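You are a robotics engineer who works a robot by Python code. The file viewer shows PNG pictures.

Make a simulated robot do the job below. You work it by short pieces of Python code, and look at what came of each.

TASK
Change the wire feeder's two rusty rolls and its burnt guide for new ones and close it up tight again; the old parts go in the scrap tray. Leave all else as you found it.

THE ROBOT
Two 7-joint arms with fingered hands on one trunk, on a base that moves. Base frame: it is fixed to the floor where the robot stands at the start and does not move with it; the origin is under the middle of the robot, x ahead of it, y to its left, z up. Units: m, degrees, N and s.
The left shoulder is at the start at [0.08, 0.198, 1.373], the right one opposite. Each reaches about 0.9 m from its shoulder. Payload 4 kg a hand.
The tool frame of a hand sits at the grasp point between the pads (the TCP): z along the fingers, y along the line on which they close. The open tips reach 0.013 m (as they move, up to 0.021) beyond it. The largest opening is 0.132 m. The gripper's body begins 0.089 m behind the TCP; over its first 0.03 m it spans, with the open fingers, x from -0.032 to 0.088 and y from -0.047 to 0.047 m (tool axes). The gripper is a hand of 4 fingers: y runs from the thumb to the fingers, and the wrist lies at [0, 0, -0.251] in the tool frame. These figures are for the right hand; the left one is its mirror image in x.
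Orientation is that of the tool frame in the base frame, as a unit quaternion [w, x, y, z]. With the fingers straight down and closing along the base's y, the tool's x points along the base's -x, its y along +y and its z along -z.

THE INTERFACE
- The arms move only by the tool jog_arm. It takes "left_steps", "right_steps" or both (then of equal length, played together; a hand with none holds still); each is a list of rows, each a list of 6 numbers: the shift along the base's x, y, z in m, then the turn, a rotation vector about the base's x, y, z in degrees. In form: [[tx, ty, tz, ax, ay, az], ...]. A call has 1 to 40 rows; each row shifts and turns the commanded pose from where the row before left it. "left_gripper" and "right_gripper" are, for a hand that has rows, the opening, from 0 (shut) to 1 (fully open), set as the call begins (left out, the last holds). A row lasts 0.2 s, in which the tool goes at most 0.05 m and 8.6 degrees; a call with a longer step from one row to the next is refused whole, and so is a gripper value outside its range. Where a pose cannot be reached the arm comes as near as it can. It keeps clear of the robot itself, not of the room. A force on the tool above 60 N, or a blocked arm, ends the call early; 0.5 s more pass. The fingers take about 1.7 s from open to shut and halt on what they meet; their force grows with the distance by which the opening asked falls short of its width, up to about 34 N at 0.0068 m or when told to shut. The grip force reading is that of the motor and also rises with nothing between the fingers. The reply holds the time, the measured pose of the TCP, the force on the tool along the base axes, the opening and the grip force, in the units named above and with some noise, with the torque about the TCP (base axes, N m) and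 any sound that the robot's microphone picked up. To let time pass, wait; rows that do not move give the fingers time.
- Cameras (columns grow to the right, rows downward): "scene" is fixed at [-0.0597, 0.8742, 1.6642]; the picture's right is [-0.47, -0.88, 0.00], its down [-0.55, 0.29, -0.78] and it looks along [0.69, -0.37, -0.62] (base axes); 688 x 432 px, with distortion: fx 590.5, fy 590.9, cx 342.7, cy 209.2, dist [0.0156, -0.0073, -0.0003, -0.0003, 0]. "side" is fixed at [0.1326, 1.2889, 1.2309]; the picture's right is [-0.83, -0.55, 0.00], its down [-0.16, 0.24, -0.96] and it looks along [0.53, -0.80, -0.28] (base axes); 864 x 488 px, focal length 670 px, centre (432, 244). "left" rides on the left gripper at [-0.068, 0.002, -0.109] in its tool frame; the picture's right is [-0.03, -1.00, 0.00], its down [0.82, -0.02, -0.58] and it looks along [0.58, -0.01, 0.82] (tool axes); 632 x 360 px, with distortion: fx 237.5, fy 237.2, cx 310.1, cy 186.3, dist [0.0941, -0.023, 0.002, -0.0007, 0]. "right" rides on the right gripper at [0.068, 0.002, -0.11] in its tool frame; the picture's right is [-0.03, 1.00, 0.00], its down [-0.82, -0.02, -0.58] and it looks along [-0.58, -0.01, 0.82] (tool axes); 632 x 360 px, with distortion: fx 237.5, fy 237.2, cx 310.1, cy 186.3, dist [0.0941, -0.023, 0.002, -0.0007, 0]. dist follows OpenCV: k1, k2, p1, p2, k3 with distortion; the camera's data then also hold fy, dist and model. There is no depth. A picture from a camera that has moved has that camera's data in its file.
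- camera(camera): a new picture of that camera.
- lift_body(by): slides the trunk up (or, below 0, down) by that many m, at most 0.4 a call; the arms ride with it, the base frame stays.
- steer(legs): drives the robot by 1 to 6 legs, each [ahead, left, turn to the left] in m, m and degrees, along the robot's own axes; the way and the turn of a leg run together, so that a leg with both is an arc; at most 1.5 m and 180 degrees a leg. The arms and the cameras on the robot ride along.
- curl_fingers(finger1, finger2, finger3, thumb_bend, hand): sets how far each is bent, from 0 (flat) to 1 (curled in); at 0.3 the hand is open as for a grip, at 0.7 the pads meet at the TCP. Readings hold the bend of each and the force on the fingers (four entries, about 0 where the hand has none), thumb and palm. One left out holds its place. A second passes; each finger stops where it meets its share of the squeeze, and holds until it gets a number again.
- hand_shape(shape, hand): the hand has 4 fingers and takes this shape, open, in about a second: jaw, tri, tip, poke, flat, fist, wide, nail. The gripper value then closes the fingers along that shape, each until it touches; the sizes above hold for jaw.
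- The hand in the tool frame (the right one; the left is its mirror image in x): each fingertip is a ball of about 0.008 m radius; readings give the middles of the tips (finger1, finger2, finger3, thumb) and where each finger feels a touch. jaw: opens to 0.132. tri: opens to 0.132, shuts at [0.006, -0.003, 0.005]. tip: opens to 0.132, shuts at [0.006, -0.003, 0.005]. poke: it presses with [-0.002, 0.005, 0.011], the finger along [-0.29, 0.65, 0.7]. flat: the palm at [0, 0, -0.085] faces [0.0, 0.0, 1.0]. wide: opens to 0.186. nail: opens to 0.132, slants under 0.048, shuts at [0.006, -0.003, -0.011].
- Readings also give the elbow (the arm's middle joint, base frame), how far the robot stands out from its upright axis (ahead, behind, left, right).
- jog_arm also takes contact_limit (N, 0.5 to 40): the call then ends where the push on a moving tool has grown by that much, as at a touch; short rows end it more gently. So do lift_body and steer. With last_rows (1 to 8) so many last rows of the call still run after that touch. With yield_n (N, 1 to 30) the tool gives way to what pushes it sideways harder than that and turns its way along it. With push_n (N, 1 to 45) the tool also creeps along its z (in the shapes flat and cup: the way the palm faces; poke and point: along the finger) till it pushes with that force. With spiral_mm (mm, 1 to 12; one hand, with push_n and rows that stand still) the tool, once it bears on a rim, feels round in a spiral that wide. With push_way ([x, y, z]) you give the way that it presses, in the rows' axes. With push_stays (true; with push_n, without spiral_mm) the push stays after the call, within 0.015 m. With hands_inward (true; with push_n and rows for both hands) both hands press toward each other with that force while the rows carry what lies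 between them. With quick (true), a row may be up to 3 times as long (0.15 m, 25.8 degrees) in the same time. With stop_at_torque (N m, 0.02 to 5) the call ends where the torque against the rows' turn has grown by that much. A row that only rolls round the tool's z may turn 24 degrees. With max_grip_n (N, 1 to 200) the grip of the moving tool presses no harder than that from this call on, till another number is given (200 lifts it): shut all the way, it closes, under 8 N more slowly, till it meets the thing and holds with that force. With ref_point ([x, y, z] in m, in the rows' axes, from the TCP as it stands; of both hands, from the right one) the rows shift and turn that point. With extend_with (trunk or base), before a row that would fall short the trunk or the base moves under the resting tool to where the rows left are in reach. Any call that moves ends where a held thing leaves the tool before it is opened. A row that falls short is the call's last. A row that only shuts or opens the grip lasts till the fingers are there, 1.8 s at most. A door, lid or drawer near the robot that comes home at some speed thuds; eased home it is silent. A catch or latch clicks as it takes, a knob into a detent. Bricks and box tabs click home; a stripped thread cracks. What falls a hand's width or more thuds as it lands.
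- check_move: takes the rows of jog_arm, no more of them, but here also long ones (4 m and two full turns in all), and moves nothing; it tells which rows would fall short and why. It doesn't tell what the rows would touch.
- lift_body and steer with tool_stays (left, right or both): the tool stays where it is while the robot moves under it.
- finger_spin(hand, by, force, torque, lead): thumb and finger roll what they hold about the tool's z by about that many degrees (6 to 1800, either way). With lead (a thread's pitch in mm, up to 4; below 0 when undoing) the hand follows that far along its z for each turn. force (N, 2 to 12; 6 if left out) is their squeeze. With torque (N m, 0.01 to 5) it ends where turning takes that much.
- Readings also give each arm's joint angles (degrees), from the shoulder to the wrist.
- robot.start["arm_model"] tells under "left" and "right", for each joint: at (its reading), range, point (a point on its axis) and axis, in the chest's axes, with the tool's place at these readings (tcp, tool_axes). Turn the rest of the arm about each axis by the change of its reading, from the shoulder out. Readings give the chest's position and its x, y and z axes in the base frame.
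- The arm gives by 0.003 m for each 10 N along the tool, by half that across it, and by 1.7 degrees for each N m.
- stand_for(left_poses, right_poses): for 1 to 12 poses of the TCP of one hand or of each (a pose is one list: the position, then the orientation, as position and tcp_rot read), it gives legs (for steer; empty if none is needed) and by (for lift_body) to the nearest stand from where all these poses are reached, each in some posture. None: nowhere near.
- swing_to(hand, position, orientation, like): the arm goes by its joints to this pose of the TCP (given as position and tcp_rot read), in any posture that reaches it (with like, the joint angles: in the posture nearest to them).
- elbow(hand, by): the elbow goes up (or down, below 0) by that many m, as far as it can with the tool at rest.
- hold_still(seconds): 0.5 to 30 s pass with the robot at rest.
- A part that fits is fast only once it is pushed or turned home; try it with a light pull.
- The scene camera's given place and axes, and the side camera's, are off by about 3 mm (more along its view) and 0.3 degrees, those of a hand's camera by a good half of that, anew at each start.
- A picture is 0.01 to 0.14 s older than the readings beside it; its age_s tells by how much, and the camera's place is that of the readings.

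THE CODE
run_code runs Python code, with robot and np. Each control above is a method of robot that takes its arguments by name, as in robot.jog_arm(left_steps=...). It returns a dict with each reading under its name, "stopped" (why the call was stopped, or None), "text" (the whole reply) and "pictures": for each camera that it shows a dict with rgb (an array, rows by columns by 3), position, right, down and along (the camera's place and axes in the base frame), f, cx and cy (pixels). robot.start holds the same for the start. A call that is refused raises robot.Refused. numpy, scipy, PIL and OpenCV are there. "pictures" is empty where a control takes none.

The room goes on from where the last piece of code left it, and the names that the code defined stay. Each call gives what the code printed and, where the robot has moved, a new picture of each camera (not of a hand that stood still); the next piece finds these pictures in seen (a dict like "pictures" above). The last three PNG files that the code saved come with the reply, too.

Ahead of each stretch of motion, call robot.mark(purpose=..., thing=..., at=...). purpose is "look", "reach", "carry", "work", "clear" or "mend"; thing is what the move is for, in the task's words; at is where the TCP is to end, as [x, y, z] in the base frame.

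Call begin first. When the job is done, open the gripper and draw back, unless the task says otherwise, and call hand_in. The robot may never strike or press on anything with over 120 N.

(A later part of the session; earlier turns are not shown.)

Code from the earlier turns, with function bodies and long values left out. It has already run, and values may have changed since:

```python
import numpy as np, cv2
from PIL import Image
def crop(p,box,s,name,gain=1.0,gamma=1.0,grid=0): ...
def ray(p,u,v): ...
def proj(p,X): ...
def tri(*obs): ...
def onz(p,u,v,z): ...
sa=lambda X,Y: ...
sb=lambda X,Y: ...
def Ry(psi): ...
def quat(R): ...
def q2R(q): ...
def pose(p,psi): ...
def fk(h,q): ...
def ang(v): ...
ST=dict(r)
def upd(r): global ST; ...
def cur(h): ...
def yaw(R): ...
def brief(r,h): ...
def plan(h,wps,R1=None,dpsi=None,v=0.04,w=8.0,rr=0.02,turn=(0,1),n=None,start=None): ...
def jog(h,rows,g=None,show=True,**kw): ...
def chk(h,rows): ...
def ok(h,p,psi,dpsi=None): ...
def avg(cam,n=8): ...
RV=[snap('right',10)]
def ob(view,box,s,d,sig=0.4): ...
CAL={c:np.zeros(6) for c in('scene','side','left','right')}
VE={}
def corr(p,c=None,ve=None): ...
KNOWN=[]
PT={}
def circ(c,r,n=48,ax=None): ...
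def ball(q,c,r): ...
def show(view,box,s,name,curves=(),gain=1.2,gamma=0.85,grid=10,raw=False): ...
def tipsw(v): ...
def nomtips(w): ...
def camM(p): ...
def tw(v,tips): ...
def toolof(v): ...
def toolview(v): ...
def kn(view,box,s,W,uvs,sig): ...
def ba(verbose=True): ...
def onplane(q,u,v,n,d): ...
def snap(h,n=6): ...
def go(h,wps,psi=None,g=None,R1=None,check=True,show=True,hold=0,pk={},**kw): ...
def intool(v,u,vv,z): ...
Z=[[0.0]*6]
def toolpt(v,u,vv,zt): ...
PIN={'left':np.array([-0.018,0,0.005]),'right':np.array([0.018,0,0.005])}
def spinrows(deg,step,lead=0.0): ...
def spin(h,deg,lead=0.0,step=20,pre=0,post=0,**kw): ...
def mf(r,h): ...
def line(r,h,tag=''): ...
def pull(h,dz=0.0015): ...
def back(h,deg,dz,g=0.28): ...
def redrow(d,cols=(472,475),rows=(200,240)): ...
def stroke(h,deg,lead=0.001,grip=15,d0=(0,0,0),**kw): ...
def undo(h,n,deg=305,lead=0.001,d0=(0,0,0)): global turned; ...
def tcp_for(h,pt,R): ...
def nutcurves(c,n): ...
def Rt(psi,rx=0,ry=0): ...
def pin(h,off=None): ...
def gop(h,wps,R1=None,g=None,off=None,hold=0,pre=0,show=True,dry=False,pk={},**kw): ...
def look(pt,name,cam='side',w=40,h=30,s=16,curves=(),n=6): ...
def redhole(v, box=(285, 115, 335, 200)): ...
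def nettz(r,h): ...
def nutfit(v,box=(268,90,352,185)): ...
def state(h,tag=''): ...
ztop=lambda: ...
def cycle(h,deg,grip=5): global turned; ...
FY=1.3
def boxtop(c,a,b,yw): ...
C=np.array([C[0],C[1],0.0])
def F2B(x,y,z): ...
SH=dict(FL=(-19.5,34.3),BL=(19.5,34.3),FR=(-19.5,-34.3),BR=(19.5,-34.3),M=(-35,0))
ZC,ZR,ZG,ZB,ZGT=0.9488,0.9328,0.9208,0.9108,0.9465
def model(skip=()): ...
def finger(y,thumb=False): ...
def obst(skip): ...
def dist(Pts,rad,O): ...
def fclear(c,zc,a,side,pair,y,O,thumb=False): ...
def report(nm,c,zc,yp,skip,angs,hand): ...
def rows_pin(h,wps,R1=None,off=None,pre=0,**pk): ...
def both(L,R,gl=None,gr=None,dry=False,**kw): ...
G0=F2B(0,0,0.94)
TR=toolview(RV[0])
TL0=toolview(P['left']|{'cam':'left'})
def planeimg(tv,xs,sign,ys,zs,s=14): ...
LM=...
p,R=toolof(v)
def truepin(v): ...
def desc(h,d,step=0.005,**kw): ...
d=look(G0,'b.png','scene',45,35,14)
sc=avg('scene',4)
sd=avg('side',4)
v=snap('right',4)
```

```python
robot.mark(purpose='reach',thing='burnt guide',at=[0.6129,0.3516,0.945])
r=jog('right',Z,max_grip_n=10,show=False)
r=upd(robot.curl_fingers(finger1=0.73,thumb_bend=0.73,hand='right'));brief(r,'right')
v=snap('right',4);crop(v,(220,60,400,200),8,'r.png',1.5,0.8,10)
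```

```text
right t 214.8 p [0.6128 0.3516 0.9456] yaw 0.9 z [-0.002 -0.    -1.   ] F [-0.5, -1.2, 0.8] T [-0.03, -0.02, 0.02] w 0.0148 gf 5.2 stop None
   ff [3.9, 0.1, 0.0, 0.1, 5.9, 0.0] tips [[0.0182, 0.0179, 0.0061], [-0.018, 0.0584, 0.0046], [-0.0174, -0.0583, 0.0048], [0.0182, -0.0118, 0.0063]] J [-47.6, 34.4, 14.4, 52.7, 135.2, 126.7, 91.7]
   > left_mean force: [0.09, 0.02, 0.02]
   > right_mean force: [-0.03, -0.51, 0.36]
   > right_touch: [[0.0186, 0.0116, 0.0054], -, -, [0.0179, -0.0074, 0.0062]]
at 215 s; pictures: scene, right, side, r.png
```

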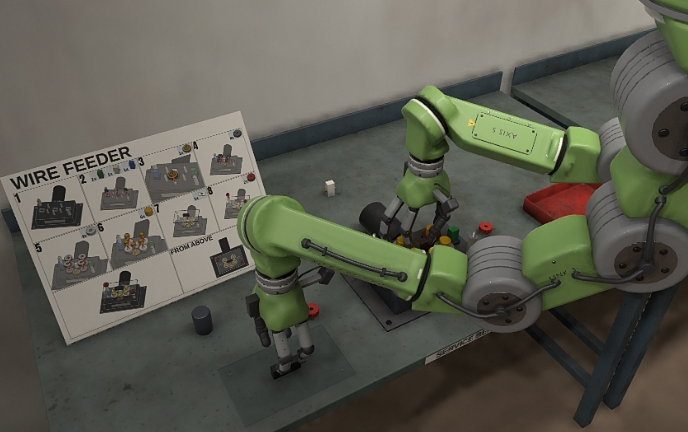

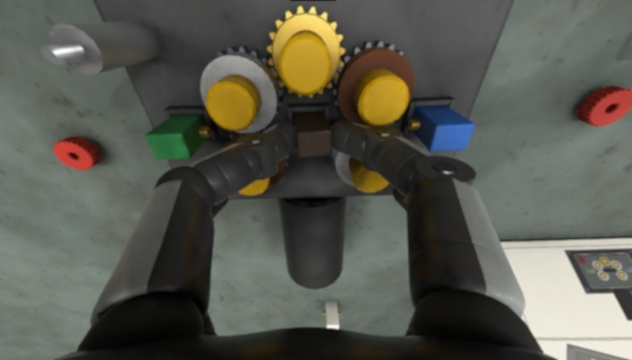

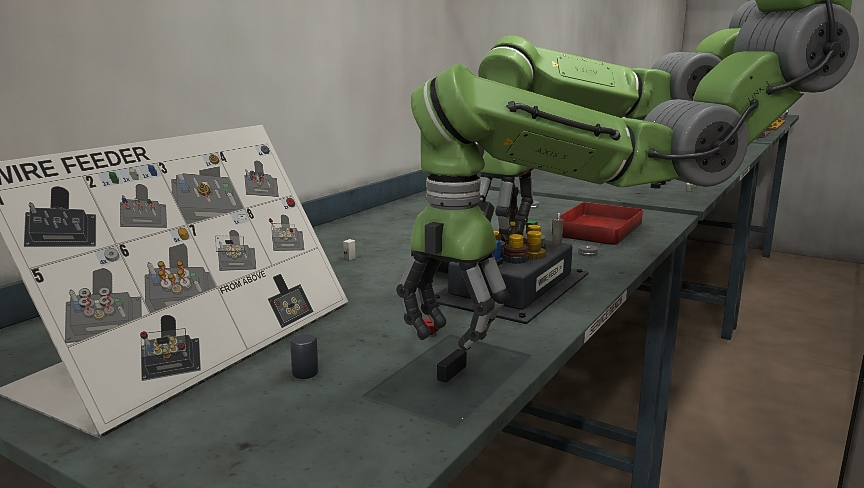

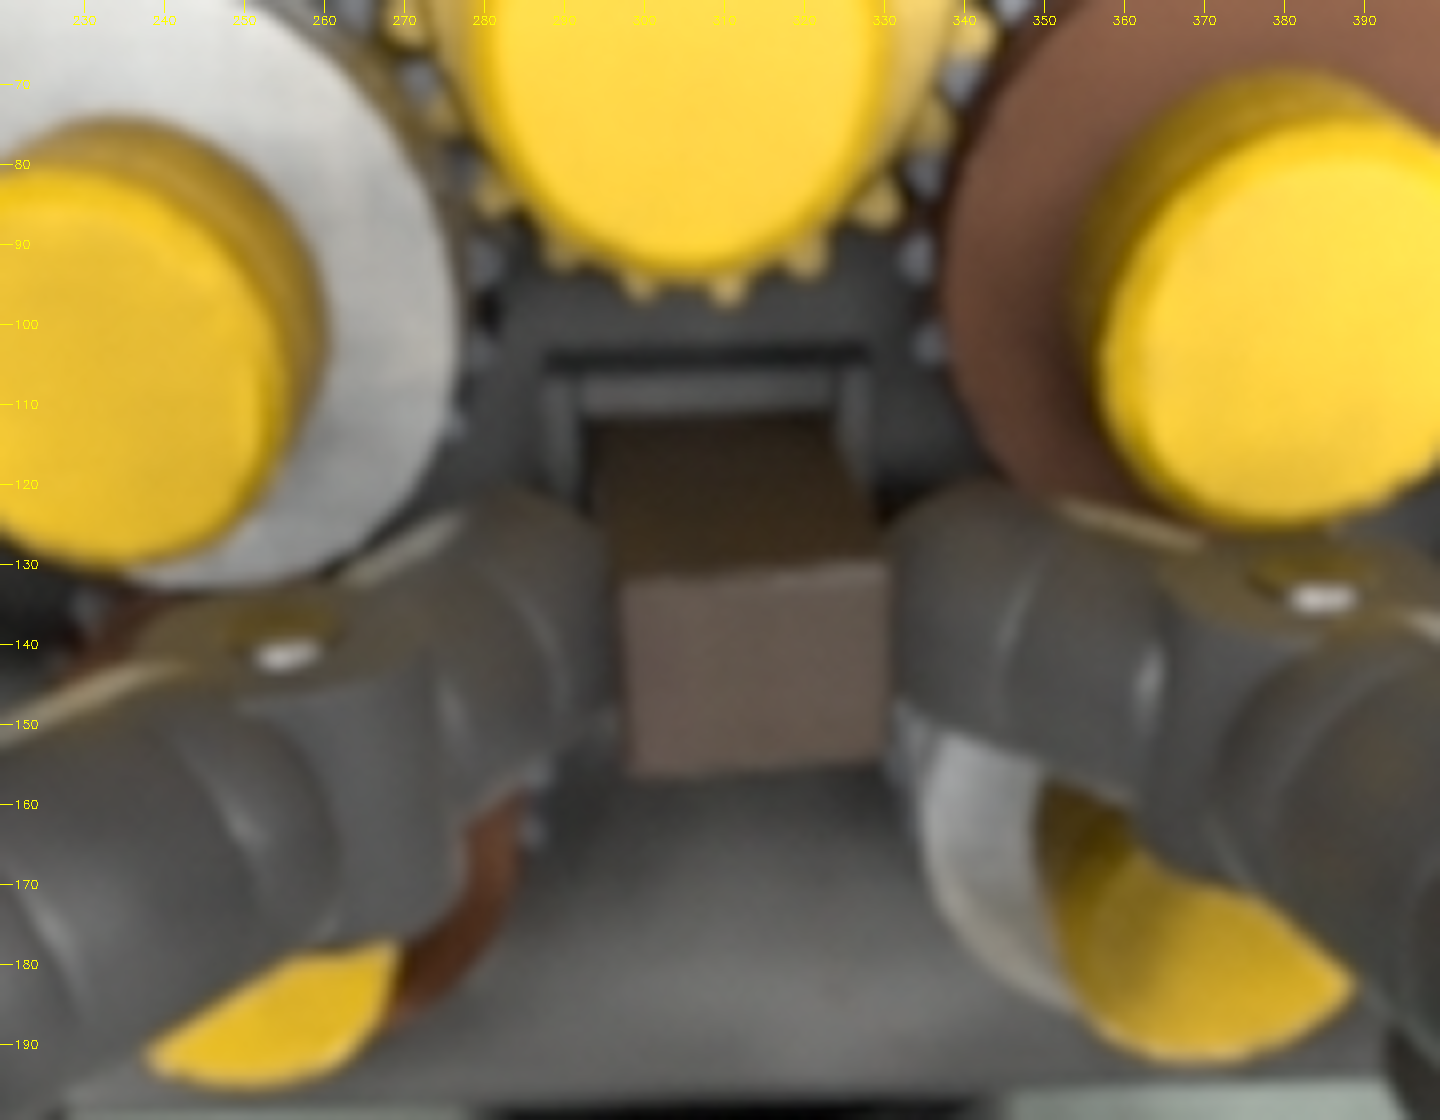

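```python
VG0=v
robot.mark(purpose='carry',thing='burnt guide',at=[0.6129,0.3506,0.995])
r=jog('right',[[0,-0.001,0.002,0,0,0],[0,-0.001,0.004,0,0,0]]+[[0,0,0.005,0,0,0]]*2,contact_limit=6)
v=snap('right',4);crop(v,(220,60,400,200),8,'r.png',1.5,0.8,10)
```

```text
right t 216.0 p [0.6137 0.3492 0.9615] yaw 0.9 z [-0.002  0.002 -1.   ] F [0.1, 0.0, 0.7] T [0.01, 0.03, 0.0] w 0.0143 gf 5.7 stop None
   ff [5.2, 0.0, 0.0, 0.0, 5.3, 0.0] tips [[0.0182, 0.0179, 0.0061], [-0.018, 0.0584, 0.0046], [-0.0174, -0.0583, 0.0048], [0.0182, -0.0112, 0.0064]] J [-47.5, 33.2, 17.0, 53.8, 132.6, 130.8, 89.0]
   > right_touch: [[0.0179, 0.0126, 0.0052], -, -, [0.0182, -0.005, 0.0062]]
   > right joints allow a turn about the tool's z of: [80.0, -270.0]
at 216 s; pictures: scene, right, side, r.png
```

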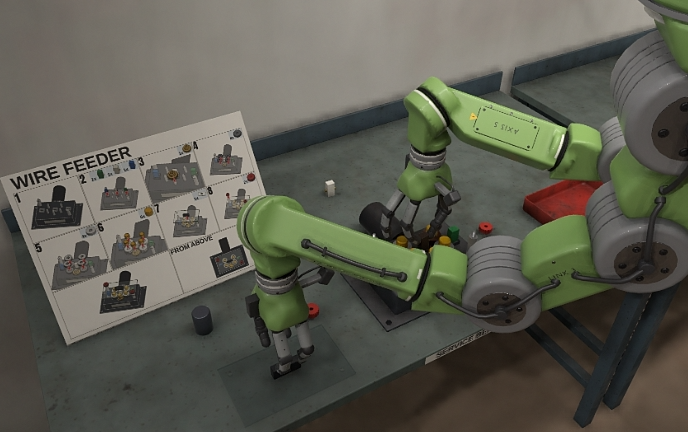

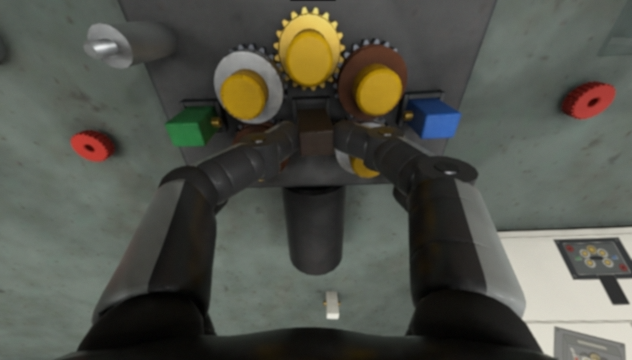

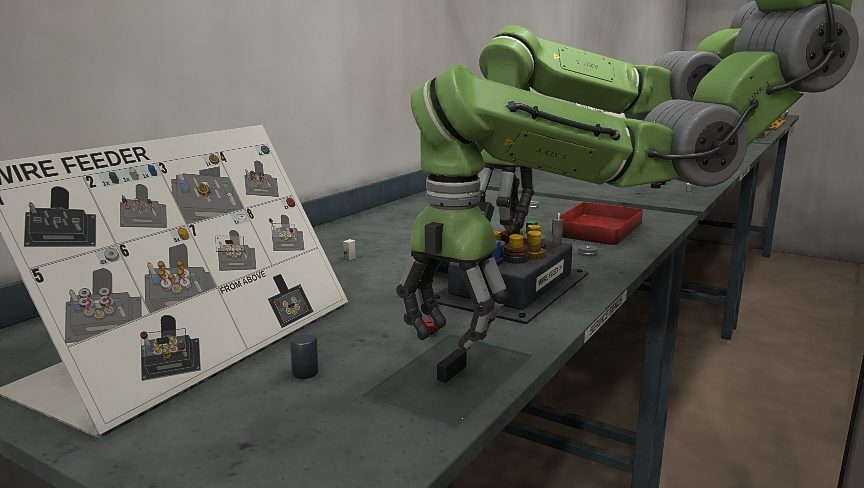

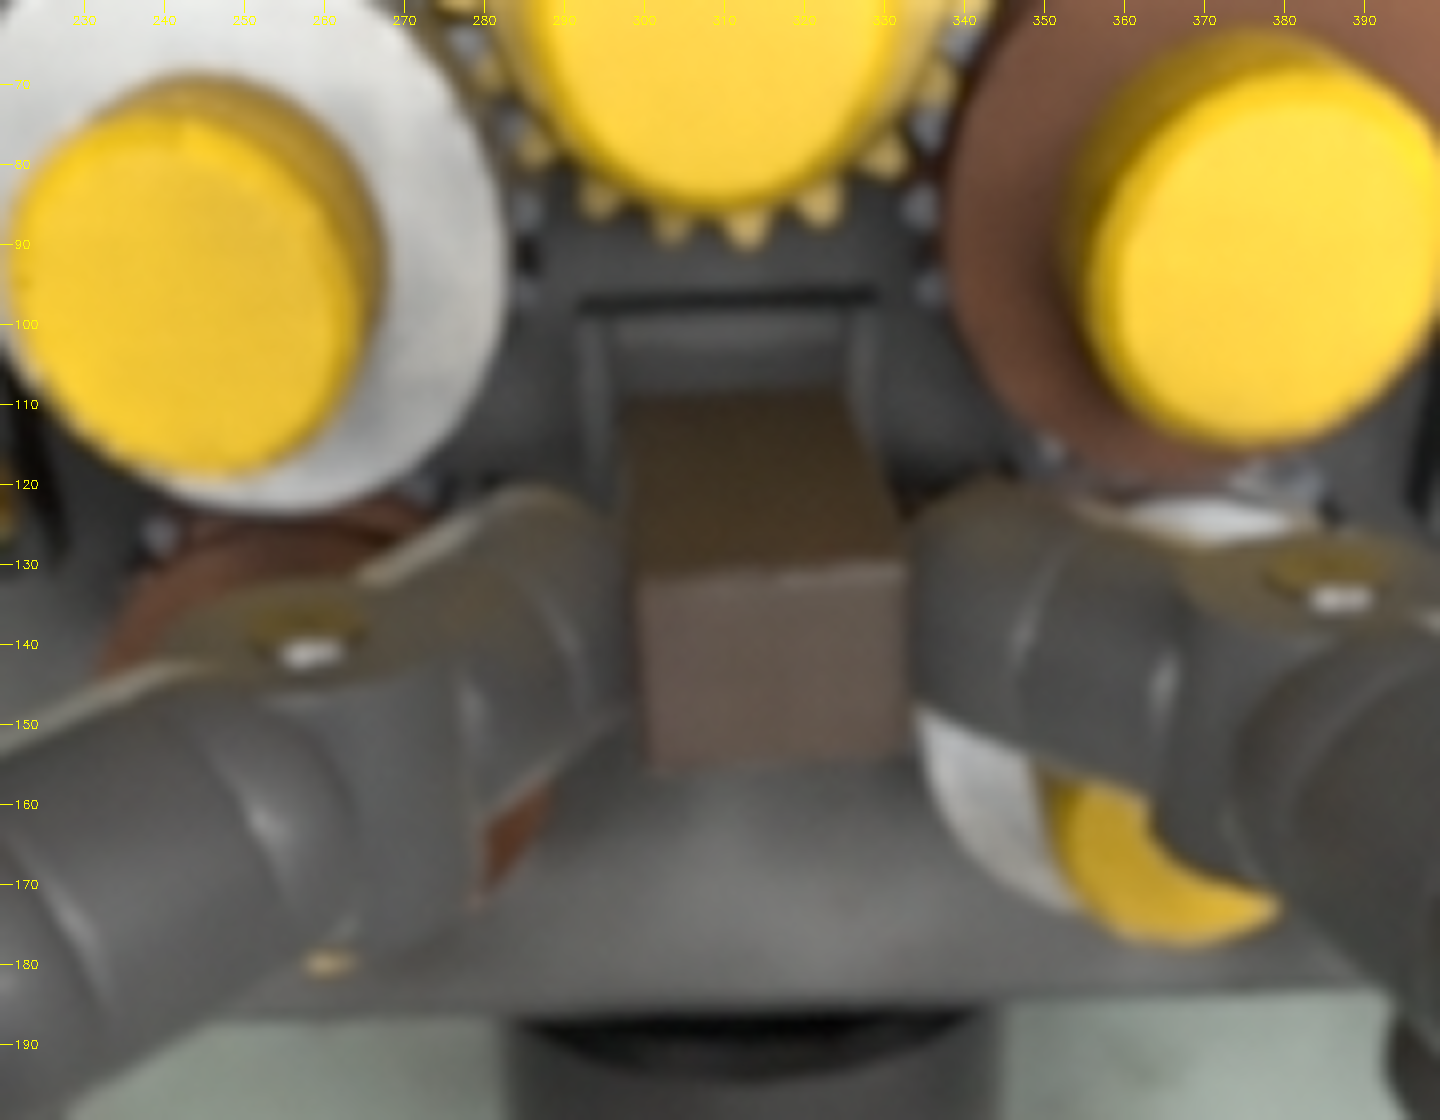

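```python
def clr(c,zc,a,hand,skip,ys=(17,22,28,34,40,46,52,56,60,66,74)):
    O=obst(skip);ts=1 if hand=='left' else -1
    print('a',a,'y   ',' '.join('%3d'%y for y in ys))
    for pair in(0,1):
        for s in(1,-1):
            print('   pair',pair,'side %+d'%s,' '.join('%3d'%min(15,np.floor(fclear(c,zc,a,s,pair,y,O,pair==0 and s==ts)[0])) for y in ys))
for a in(20,25,30,35,40): clr(SH['FL'],42,a,'left',('guide','capFL'))
print(ZC,ZR,ZG,ZGT)
tr=np.array([[.52,-.15,.885],[.66,-.15,.885],[.66,.035,.885],[.52,.035,.885],[.52,-.15,.885]])
d=look([.59,-.057,.87],'sd.png','side',70,40,10,[tr])
```

```text
a 20 y     17  22  28  34  40  46  52  56  60  66  74
   pair 0 side +1   2   3   6  11  15  15  15  15  15  15  15
   pair 0 side -1   2   3   6   9  11   8   5   4   3  -1  -4
   pair 1 side +1  -7  -9 -10  -7  -1   4  10  14  15  15  15
   pair 1 side -1 -14  -9  -3   2   5  10  11   9   7   5   3
a 25 y     17  22  28  34  40  46  52  56  60  66  74
   pair 0 side +1   2   3   6  11  15  15  15  15  15  15  15
   pair 0 side -1   2   3   6  11  13  10   6   3   1  -4 -10
   pair 1 side +1 -10 -11 -11  -5   0   6  11  15  15  15  15
   pair 1 side -1 -14 -13  -7  -1   3   7  12  14  12   9   8
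a 30 y     17  22  28  34  40  46  52  56  60  66  74
   pair 0 side +1   2   3   6  11  15  15  15  15  15  15  15
   pair 0 side -1   2   3   6  11  14  10   5   3   0  -5 -13
   pair 1 side +1 -11 -12  -9  -4   2   7  13  15  15  15  15
   pair 1 side -1 -14 -14  -9  -3   2   5  10  13  15  15  14
a 35 y     17  22  28  34  40  46  52  56  60  66  74
   pair 0 side +1   2   3   6  11  15  15  15  15  15  15  15
   pair 0 side -1   2   3   6  11  13  10   6   3   1  -4  -9
   pair 1 side +1 -12 -12  -8  -2   4  10  15  15  15  15  15
   pair 1 side -1 -12 -14 -11  -6   0   4   8  11  14  15  15
a 40 y     17  22  28  34  40  46  52  56  60  66  74
   pair 0 side +1   2   3   6  11  15  15  15  15  15  15  15
   pair 0 side -1   2   3   6   9  10  12   7   5   3   0  -4
   pair 1 side +1 -12  -8  -4   1   7  13  15  15  15  15  15
   pair 1 side -1 -10 -12 -11  -7  -2   3   6   9  12  15  15
0.9488 0.9328 0.9208 0.9465
at 216 s; pictures: sd.png
```

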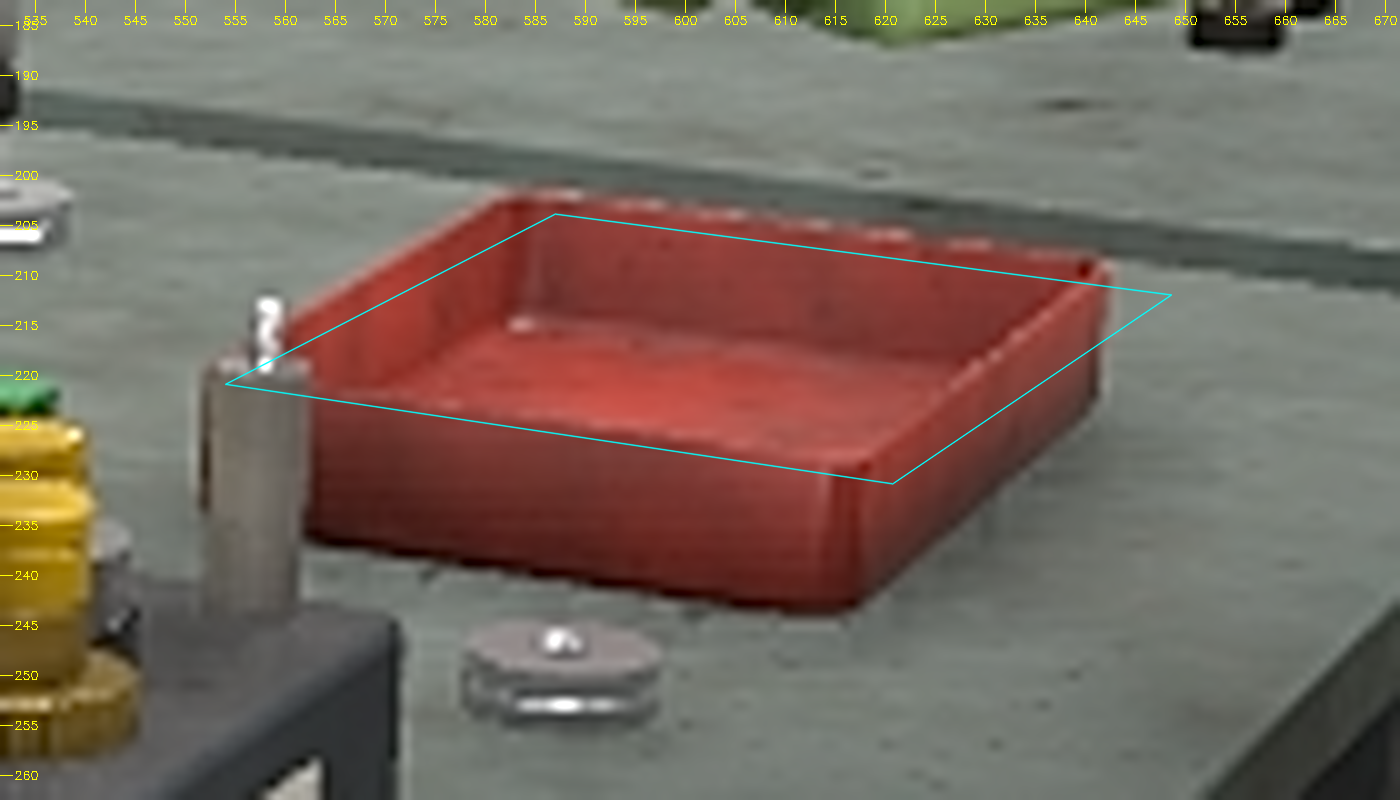

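```python
capFL=F2B(*SH['FL'],0.942);capBR=F2B(*SH['BR'],0.942);print(capFL,capBR)
p=pin('right')
R_=rows_pin('right',[[p[0],p[1],1.012],[0.585,0.2,1.012],[0.562,-0.057,0.945]],Ry(0.9),v=0.04,rr=0.025)
PSI_CFL=180+30+FY
L_=rows_pin('left',[[0.53,0.66,0.95],[0.575,0.56,0.99],[capFL[0],capFL[1],0.985]],Ry(PSI_CFL),v=0.03,rr=0.04)
print(len(L_),len(R_))
L_=Z*(len(R_)-len(L_))+L_ if len(L_)<len(R_) else L_
pl=cur('left')[0]+np.cumsum(np.array(L_)[:,:3],0);pr=cur('right')[0]+np.cumsum(np.array(R_)[:,:3],0)
print(np.linalg.norm(pl[:len(pr)]-pr,axis=1).round(3))
robot.mark(purpose='carry',thing='burnt guide',at=pr[-1].tolist())
r=both(L_,R_,gl=0.62)
vr=snap('right',4);vl=snap('left',6)
Image.fromarray(vr['rgb']).resize((1264,720),Image.LANCZOS).save('r.png')
show(vl,(190,20,430,200),6,'l.png',model(),1.3,0.8)
```

```text
[0.5749 0.385  0.942 ] [0.6154 0.3173 0.942 ]
14 14
[0.339 0.342 0.355 0.366 0.378 0.39  0.399 0.408 0.417 0.427 0.436 0.445
 0.451 0.453]
L t 220.0 [0.5897 0.3945 0.9896] yaw 211 F [0.2, -0.5, 0.0] mean None T [0.0, 0.0, 0.0] ff [0.0, 0.1, 0.2, 0.1, 0.0, 0.0] J7 47.1  []
R t 220.0 [ 0.5773 -0.0556  0.9504] yaw 1 F [-0.2, -0.1, -0.3] mean None T [-0.02, 0.02, 0.01] ff [5.2, 0.0, 0.0, 0.1, 5.2, 0.1] J7 29.3  []
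at 220 s; pictures: scene, right, left, side, r.png, l.png
```

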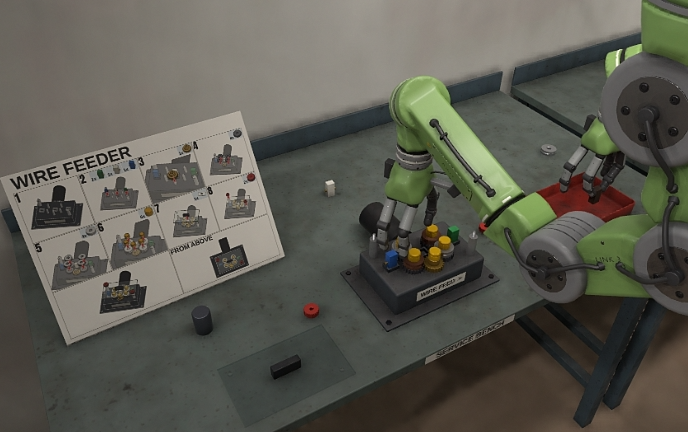

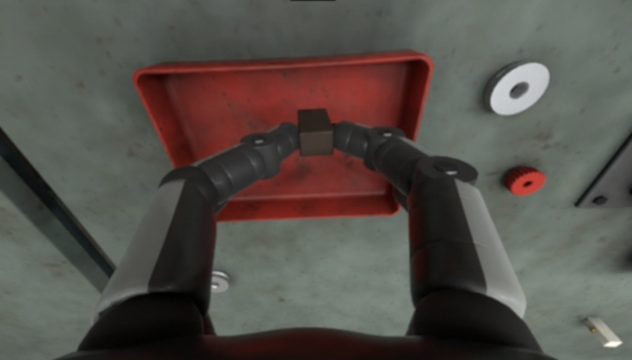

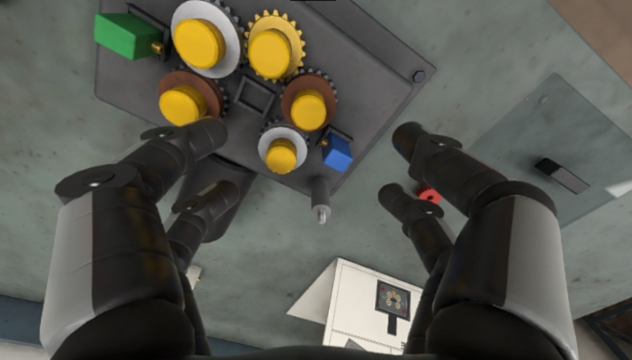

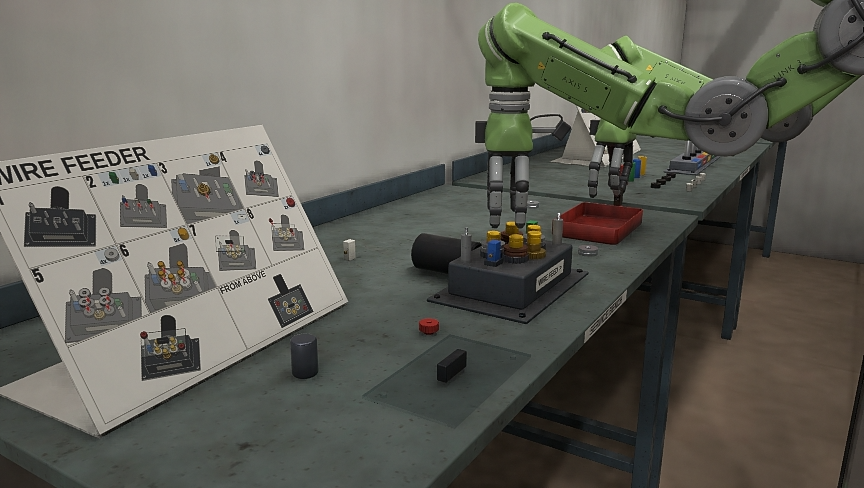

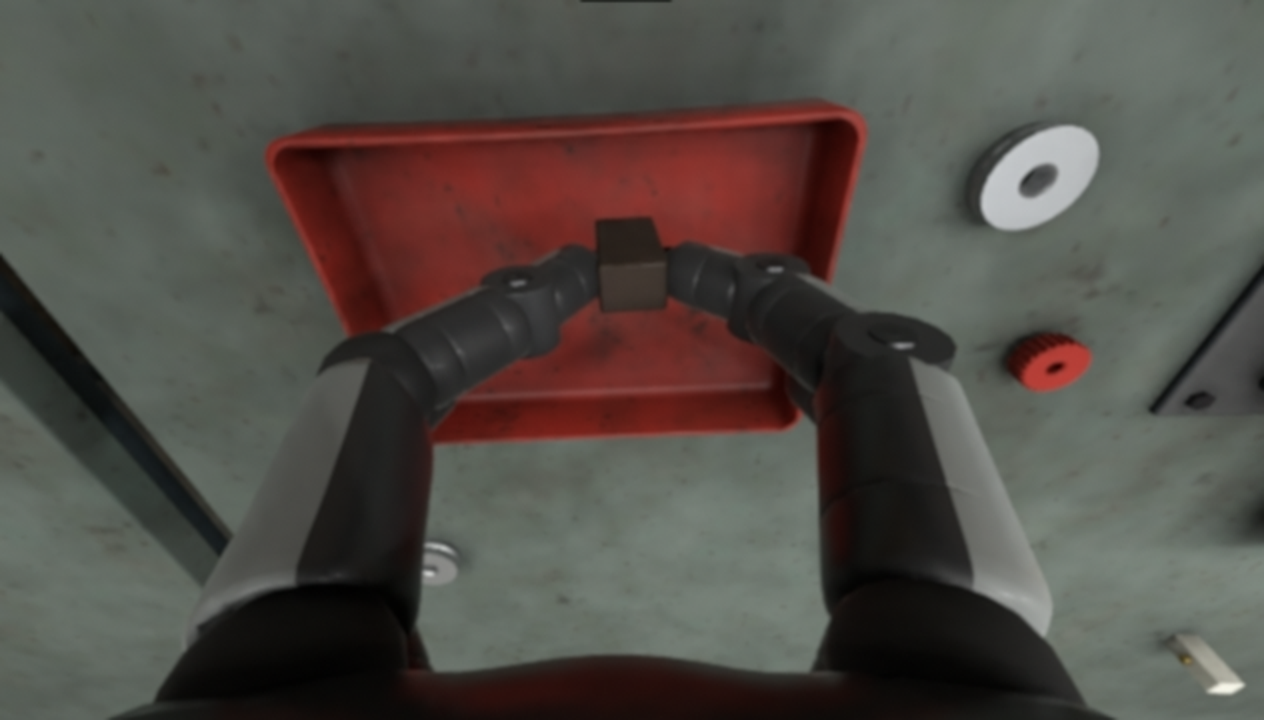

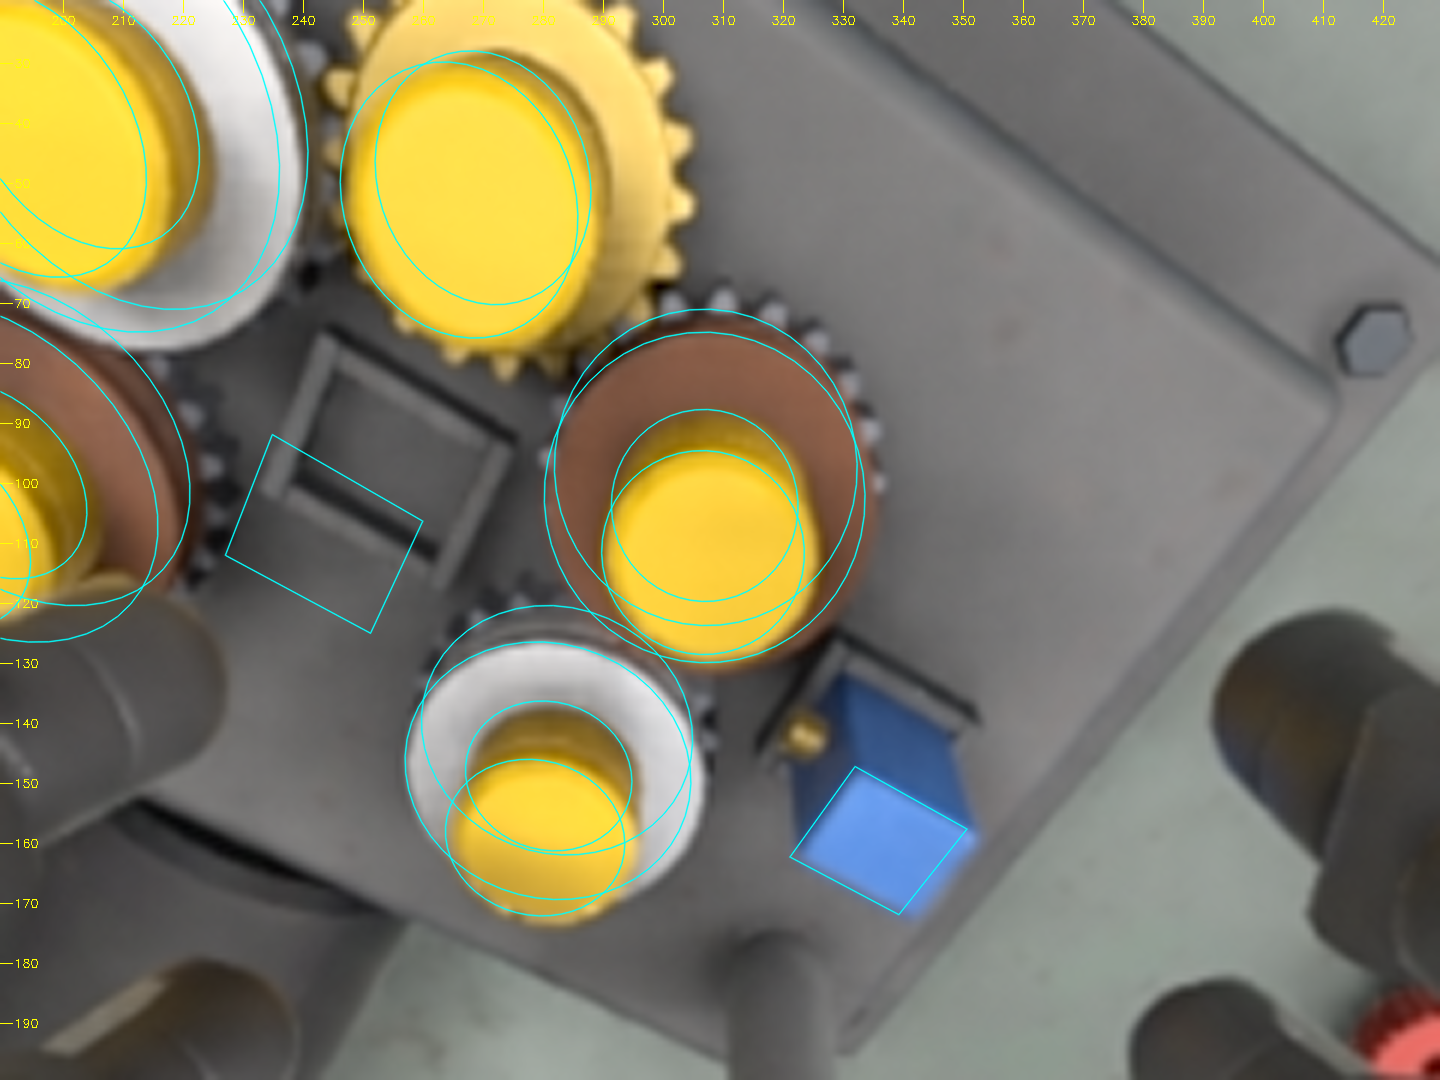

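```python
q=corr(vr)
for uv in[(134,77),(432,57),(399,213),(216,220)]: print(onz(q,*uv,0.887).round(4))
print('roll1',onz(q,519,90,0.863).round(4),'nutR',onz(q,527.5,183.5,0.867).round(4),'roll2',onz(q,215,285,0.863).round(4),'guide',onz(q,612,342,0.8855).round(4))
VR_TRAY=vr
def fitcirc(v,c0,r,z,sign=1,arc=(0,360),span=0.0025,chan=None,free_r=True,n=72):
    """fit a level circle at height z to the strongest radial edge in a view"""
    from scipy.ndimage import map_coordinates
    q=corr(v);im=v['rgbf'];g=im.mean(2) if chan is None else im@np.array(chan,float)
    c=np.array([c0[0],c0[1],z])
    for it in range(3):
        P_=[]
        for a in np.radians(np.linspace(arc[0],arc[1],n,endpoint=False)):
            e=np.array([np.cos(a),np.sin(a),0]);rs=np.linspace(r-span,r+span,51)
            uv=proj(q,c+np.outer(rs,e));pr=map_coordinates(g,[uv[:,1],uv[:,0]],order=3,mode='nearest')
            d=-sign*np.gradient(pr);k=int(np.argmax(d))
            if 1<k<49: P_.append(np.r_[(c+rs[k]*e)[:2],d[k]])
        P_=np.array(P_)
        from scipy.optimize import least_squares
        f=lambda x:(np.hypot(P_[:,0]-x[0],P_[:,1]-x[1])-(x[2] if free_r else r))*1e3
        s=least_squares(f,[c[0],c[1],r],loss='soft_l1',f_scale=0.15,x_scale=1e-3);c[:2]=s.x[:2]
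        if free_r: r=s.x[2]
    return c,r,float(np.median(abs(s.fun))),len(P_)
c,r_,e,n=fitcirc(vl,capFL,0.0108,ZC,chan=(0,1,0));print(c,r_,e,n,'true pin',truepin(vl),'read pin',pin('left'))
show(vl,(270,65,345,140),12,'l.png',[circ(c,r_)],1.1,0.9,5)
```

```text
[ 0.5449 -0.1727  0.887 ]
[0.5326 0.02   0.887 ]
[0.6651 0.0287 0.887 ]
[ 0.6747 -0.1509  0.887 ]
roll1 [0.5601 0.1013 0.863 ] nutR [0.6438 0.1473 0.867 ] roll2 [ 0.8225 -0.1924  0.863 ] guide [0.9081 0.3763 0.8855]
[0.5746 0.3855 0.9488] 0.010904368830570813 0.08843038135652667 72 true pin [0.5734 0.3868 0.9846] read pin [0.5743 0.3853 0.9845]
at 220 s; pictures: l.png
```

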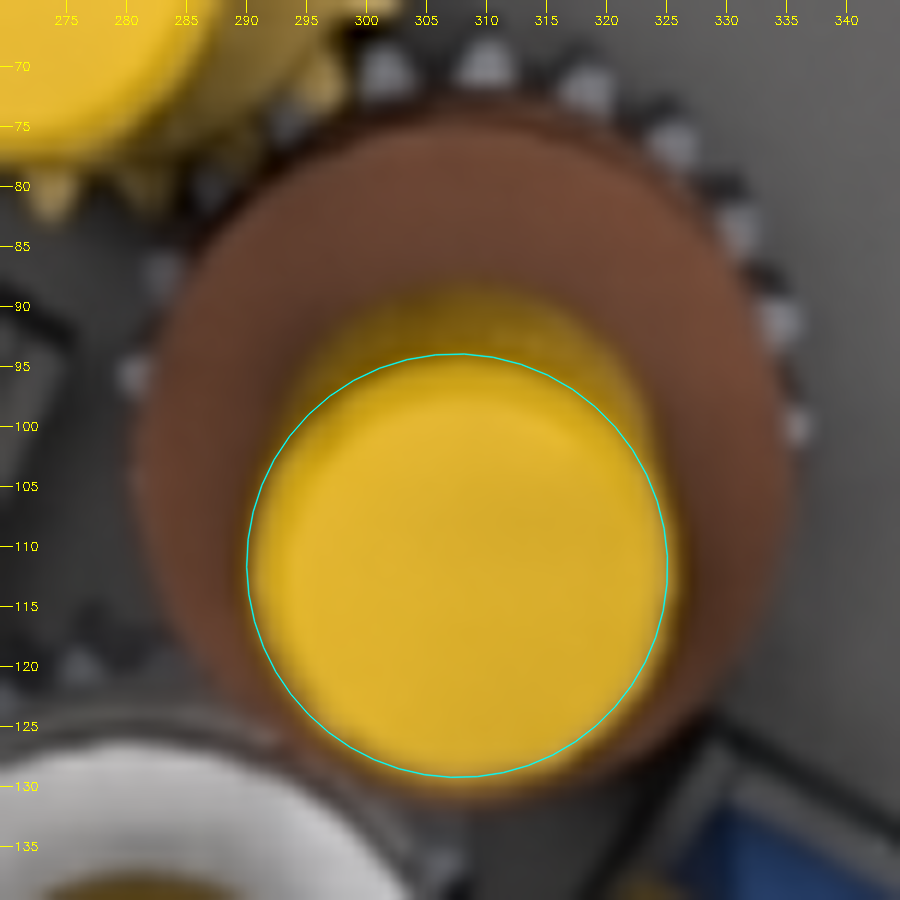

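```python
dl=np.array([0.5748,0.3857,0.942])-truepin(vl)
pl=pin('left');pr=pin('right')
L_=rows_pin('left',[pl+[dl[0],dl[1],-0.012],pl+dl],Ry(PSI_CFL),v=0.01,rr=0.005)
R_=rows_pin('right',[[0.563,-0.072,0.915],[0.563,-0.072,0.8855]],Ry(0.9),v=0.014,rr=0.01)
print(len(L_),len(R_))
robot.mark(purpose='carry',thing='burnt guide',at=[0.581,-0.072,0.8905])
r=both(L_,R_)
vl=snap('left',6);vr=snap('right',3)
c,r_,e,n=fitcirc(vl,capFL,0.0105,ZC,chan=(0,1,0));print(c,r_,e,n,'true pin',truepin(vl),'read pin',pin('left'))
show(vl,(200,70,420,200),7,'l.png',[circ(c,r_),circ(np.r_[truepin(vl)[:2],ZC],0.0097)],1.1,0.9,10)
```

```text
7 7
L t 221.8 [0.5916 0.3928 0.9465] yaw 211 F [0.4, 0.3, -0.1] mean None T [-0.01, -0.01, -0.02] ff [0.0, 0.0, 0.1, 0.0, 0.0, 0.1] J7 55.0  []
R t 221.8 [ 0.5825 -0.0731  0.8909] yaw 1 F [0.1, -0.7, 0.2] mean None T [-0.02, 0.01, -0.01] ff [5.2, 0.0, 0.0, 0.0, 5.1, 0.0] J7 37.5  []
[0.5758 0.3843 0.9488] 0.011018043342550332 0.09474885191426002 72 true pin [0.5761 0.3835 0.9432] read pin [0.5762 0.3835 0.9415]
at 222 s; pictures: scene, right, left, side, l.png
```

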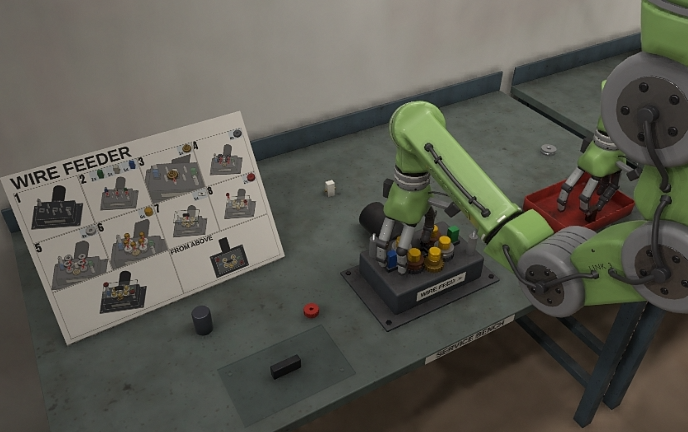

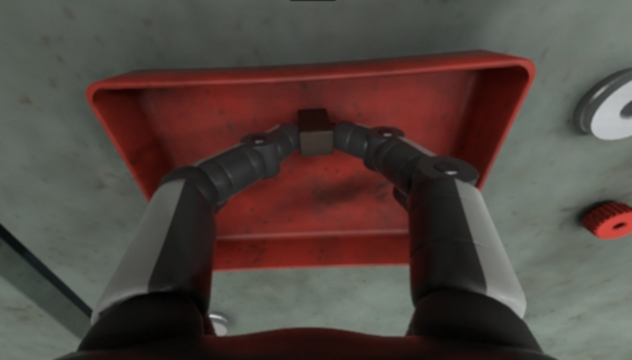

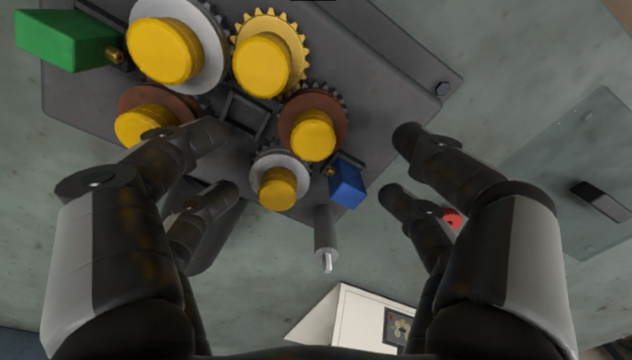

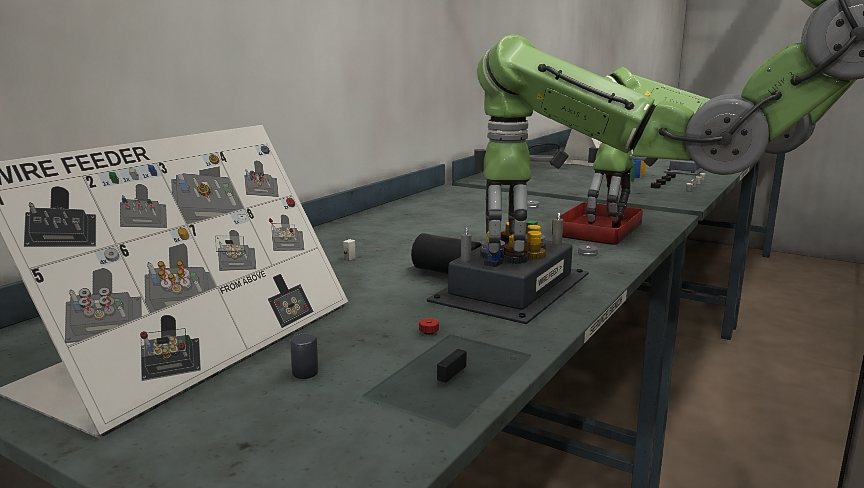

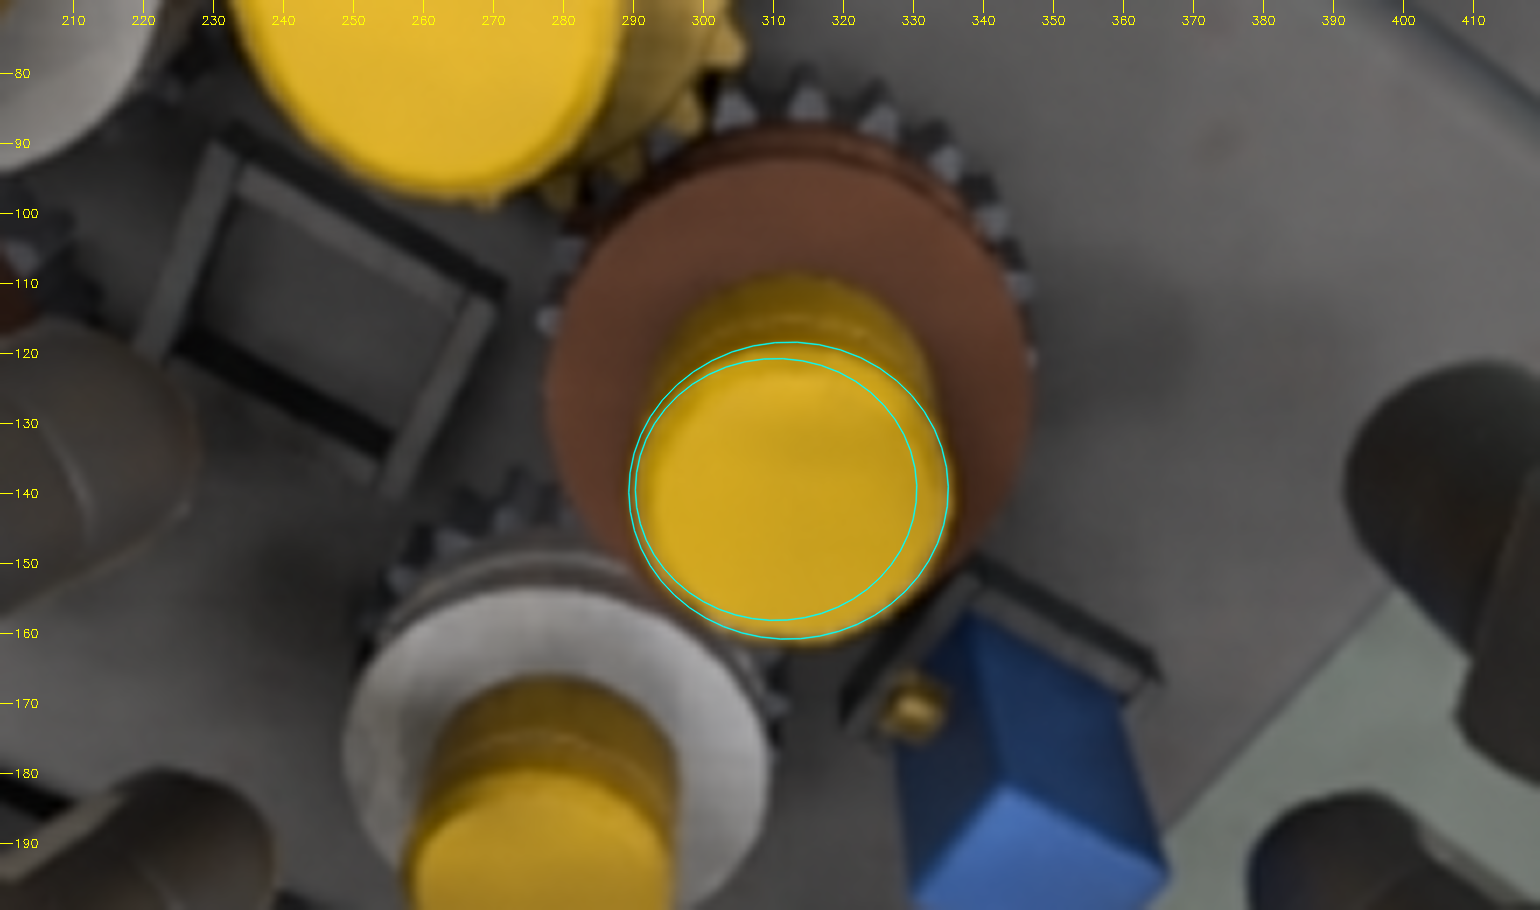

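```python
robot.mark(purpose='reach',thing='cap of the front-left rusty roll',at=cur('left')[0].tolist())
r=upd(robot.curl_fingers(finger1=0.73,thumb_bend=0.73,hand='left'));brief(r,'left')
vl=snap('left',6);VCAP0=vl;CAPFL_TCP=cur('left')[0].copy()
c,r_,e,n=fitcirc(vl,capFL,0.0105,ZC,chan=(0,1,0));print(c,r_,e,n,'true pin',truepin(vl),'read pin',pin('left'))
show(vl,(240,90,380,180),10,'l.png',[],1.2,0.85,10)
for a in(20,25,30,35): clr(SH['FL'],27,a,'right',('guide','capFL','rollFL'),ys=(24,28,32,36,40,44,48,52,56,60,66))
```

```text
left t 223.1 p [0.5915 0.3927 0.9465] yaw 211.3 z [ 0.001  0.002 -1.   ] F [0.3, 0.5, 1.4] T [0.0, 0.0, -0.01] w 0.0378 gf 0.2 stop None
   ff [0.0, 0.0, 0.1, 0.0, 0.0, 0.0] tips [[-0.0181, 0.0318, 0.0048], [0.0179, 0.0476, 0.0048], [0.0179, -0.0492, 0.0047], [-0.0175, -0.0209, 0.0059]] J [9.0, -22.6, 55.4, 78.5, 122.6, 144.5, 55.0]
   > left_mean force: [-0.09, -0.02, -0.09]
   > right_mean force: [0.15, 0.21, -0.02]
   > right_touch: [[0.017, 0.0125, 0.0048], -, -, [0.0185, -0.0049, 0.0051]]
[0.5758 0.3843 0.9488] 0.01097964166872204 0.09960434381005648 72 true pin [0.576  0.3834 0.9432] read pin [0.5761 0.3834 0.9415]
a 20 y     24  28  32  36  40  44  48  52  56  60  66
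   pair 0 side +1   0   2   6   9  13  15  15  15  15  15  15
   pair 0 side -1   0   2   3   3   3   3   2   0  -1  -4  -8
   pair 1 side +1 -11 -11  -9  -8  -5  -1   2   6  10  14  15
   pair 1 side -1 -13 -11  -7  -3   1   4   8   7   5   3   0
a 25 y     24  28  32  36  40  44  48  52  56  60  66
   pair 0 side +1   0   2   6   9  13  15  15  15  15  15  15
   pair 0 side -1   0   2   3   3   3   3   3   1  -3  -6 -11
   pair 1 side +1 -13 -11  -9  -7  -3   1   5   9  13  15  15
   pair 1 side -1 -13 -13 -10  -6  -2   2   5   9  10   8   6
a 30 y     24  28  32  36  40  44  48  52  56  60  66
   pair 0 side +1   0   2   6   9  13  15  15  15  15  15  15
   pair 0 side -1   0   2   3   3   3   3   3   0  -3  -7 -13
   pair 1 side +1 -12  -9  -6  -3   0   4   8  12  15  15  15
   pair 1 side -1 -13 -13 -13  -9  -5  -1   3   6  10  14  12
a 35 y     24  28  32  36  40  44  48  52  56  60  66
   pair 0 side +1   0   2   6   9  13  15  15  15  15  15  15
   pair 0 side -1   0   2   3   3   3   3   3   1  -3  -6 -11
   pair 1 side +1 -11  -8  -4   0   4   7  10  14  15  15  15
   pair 1 side -1 -13 -13 -13 -11  -7  -3   0   4   7  11  15
at 223 s; pictures: scene, left, side, l.png
```

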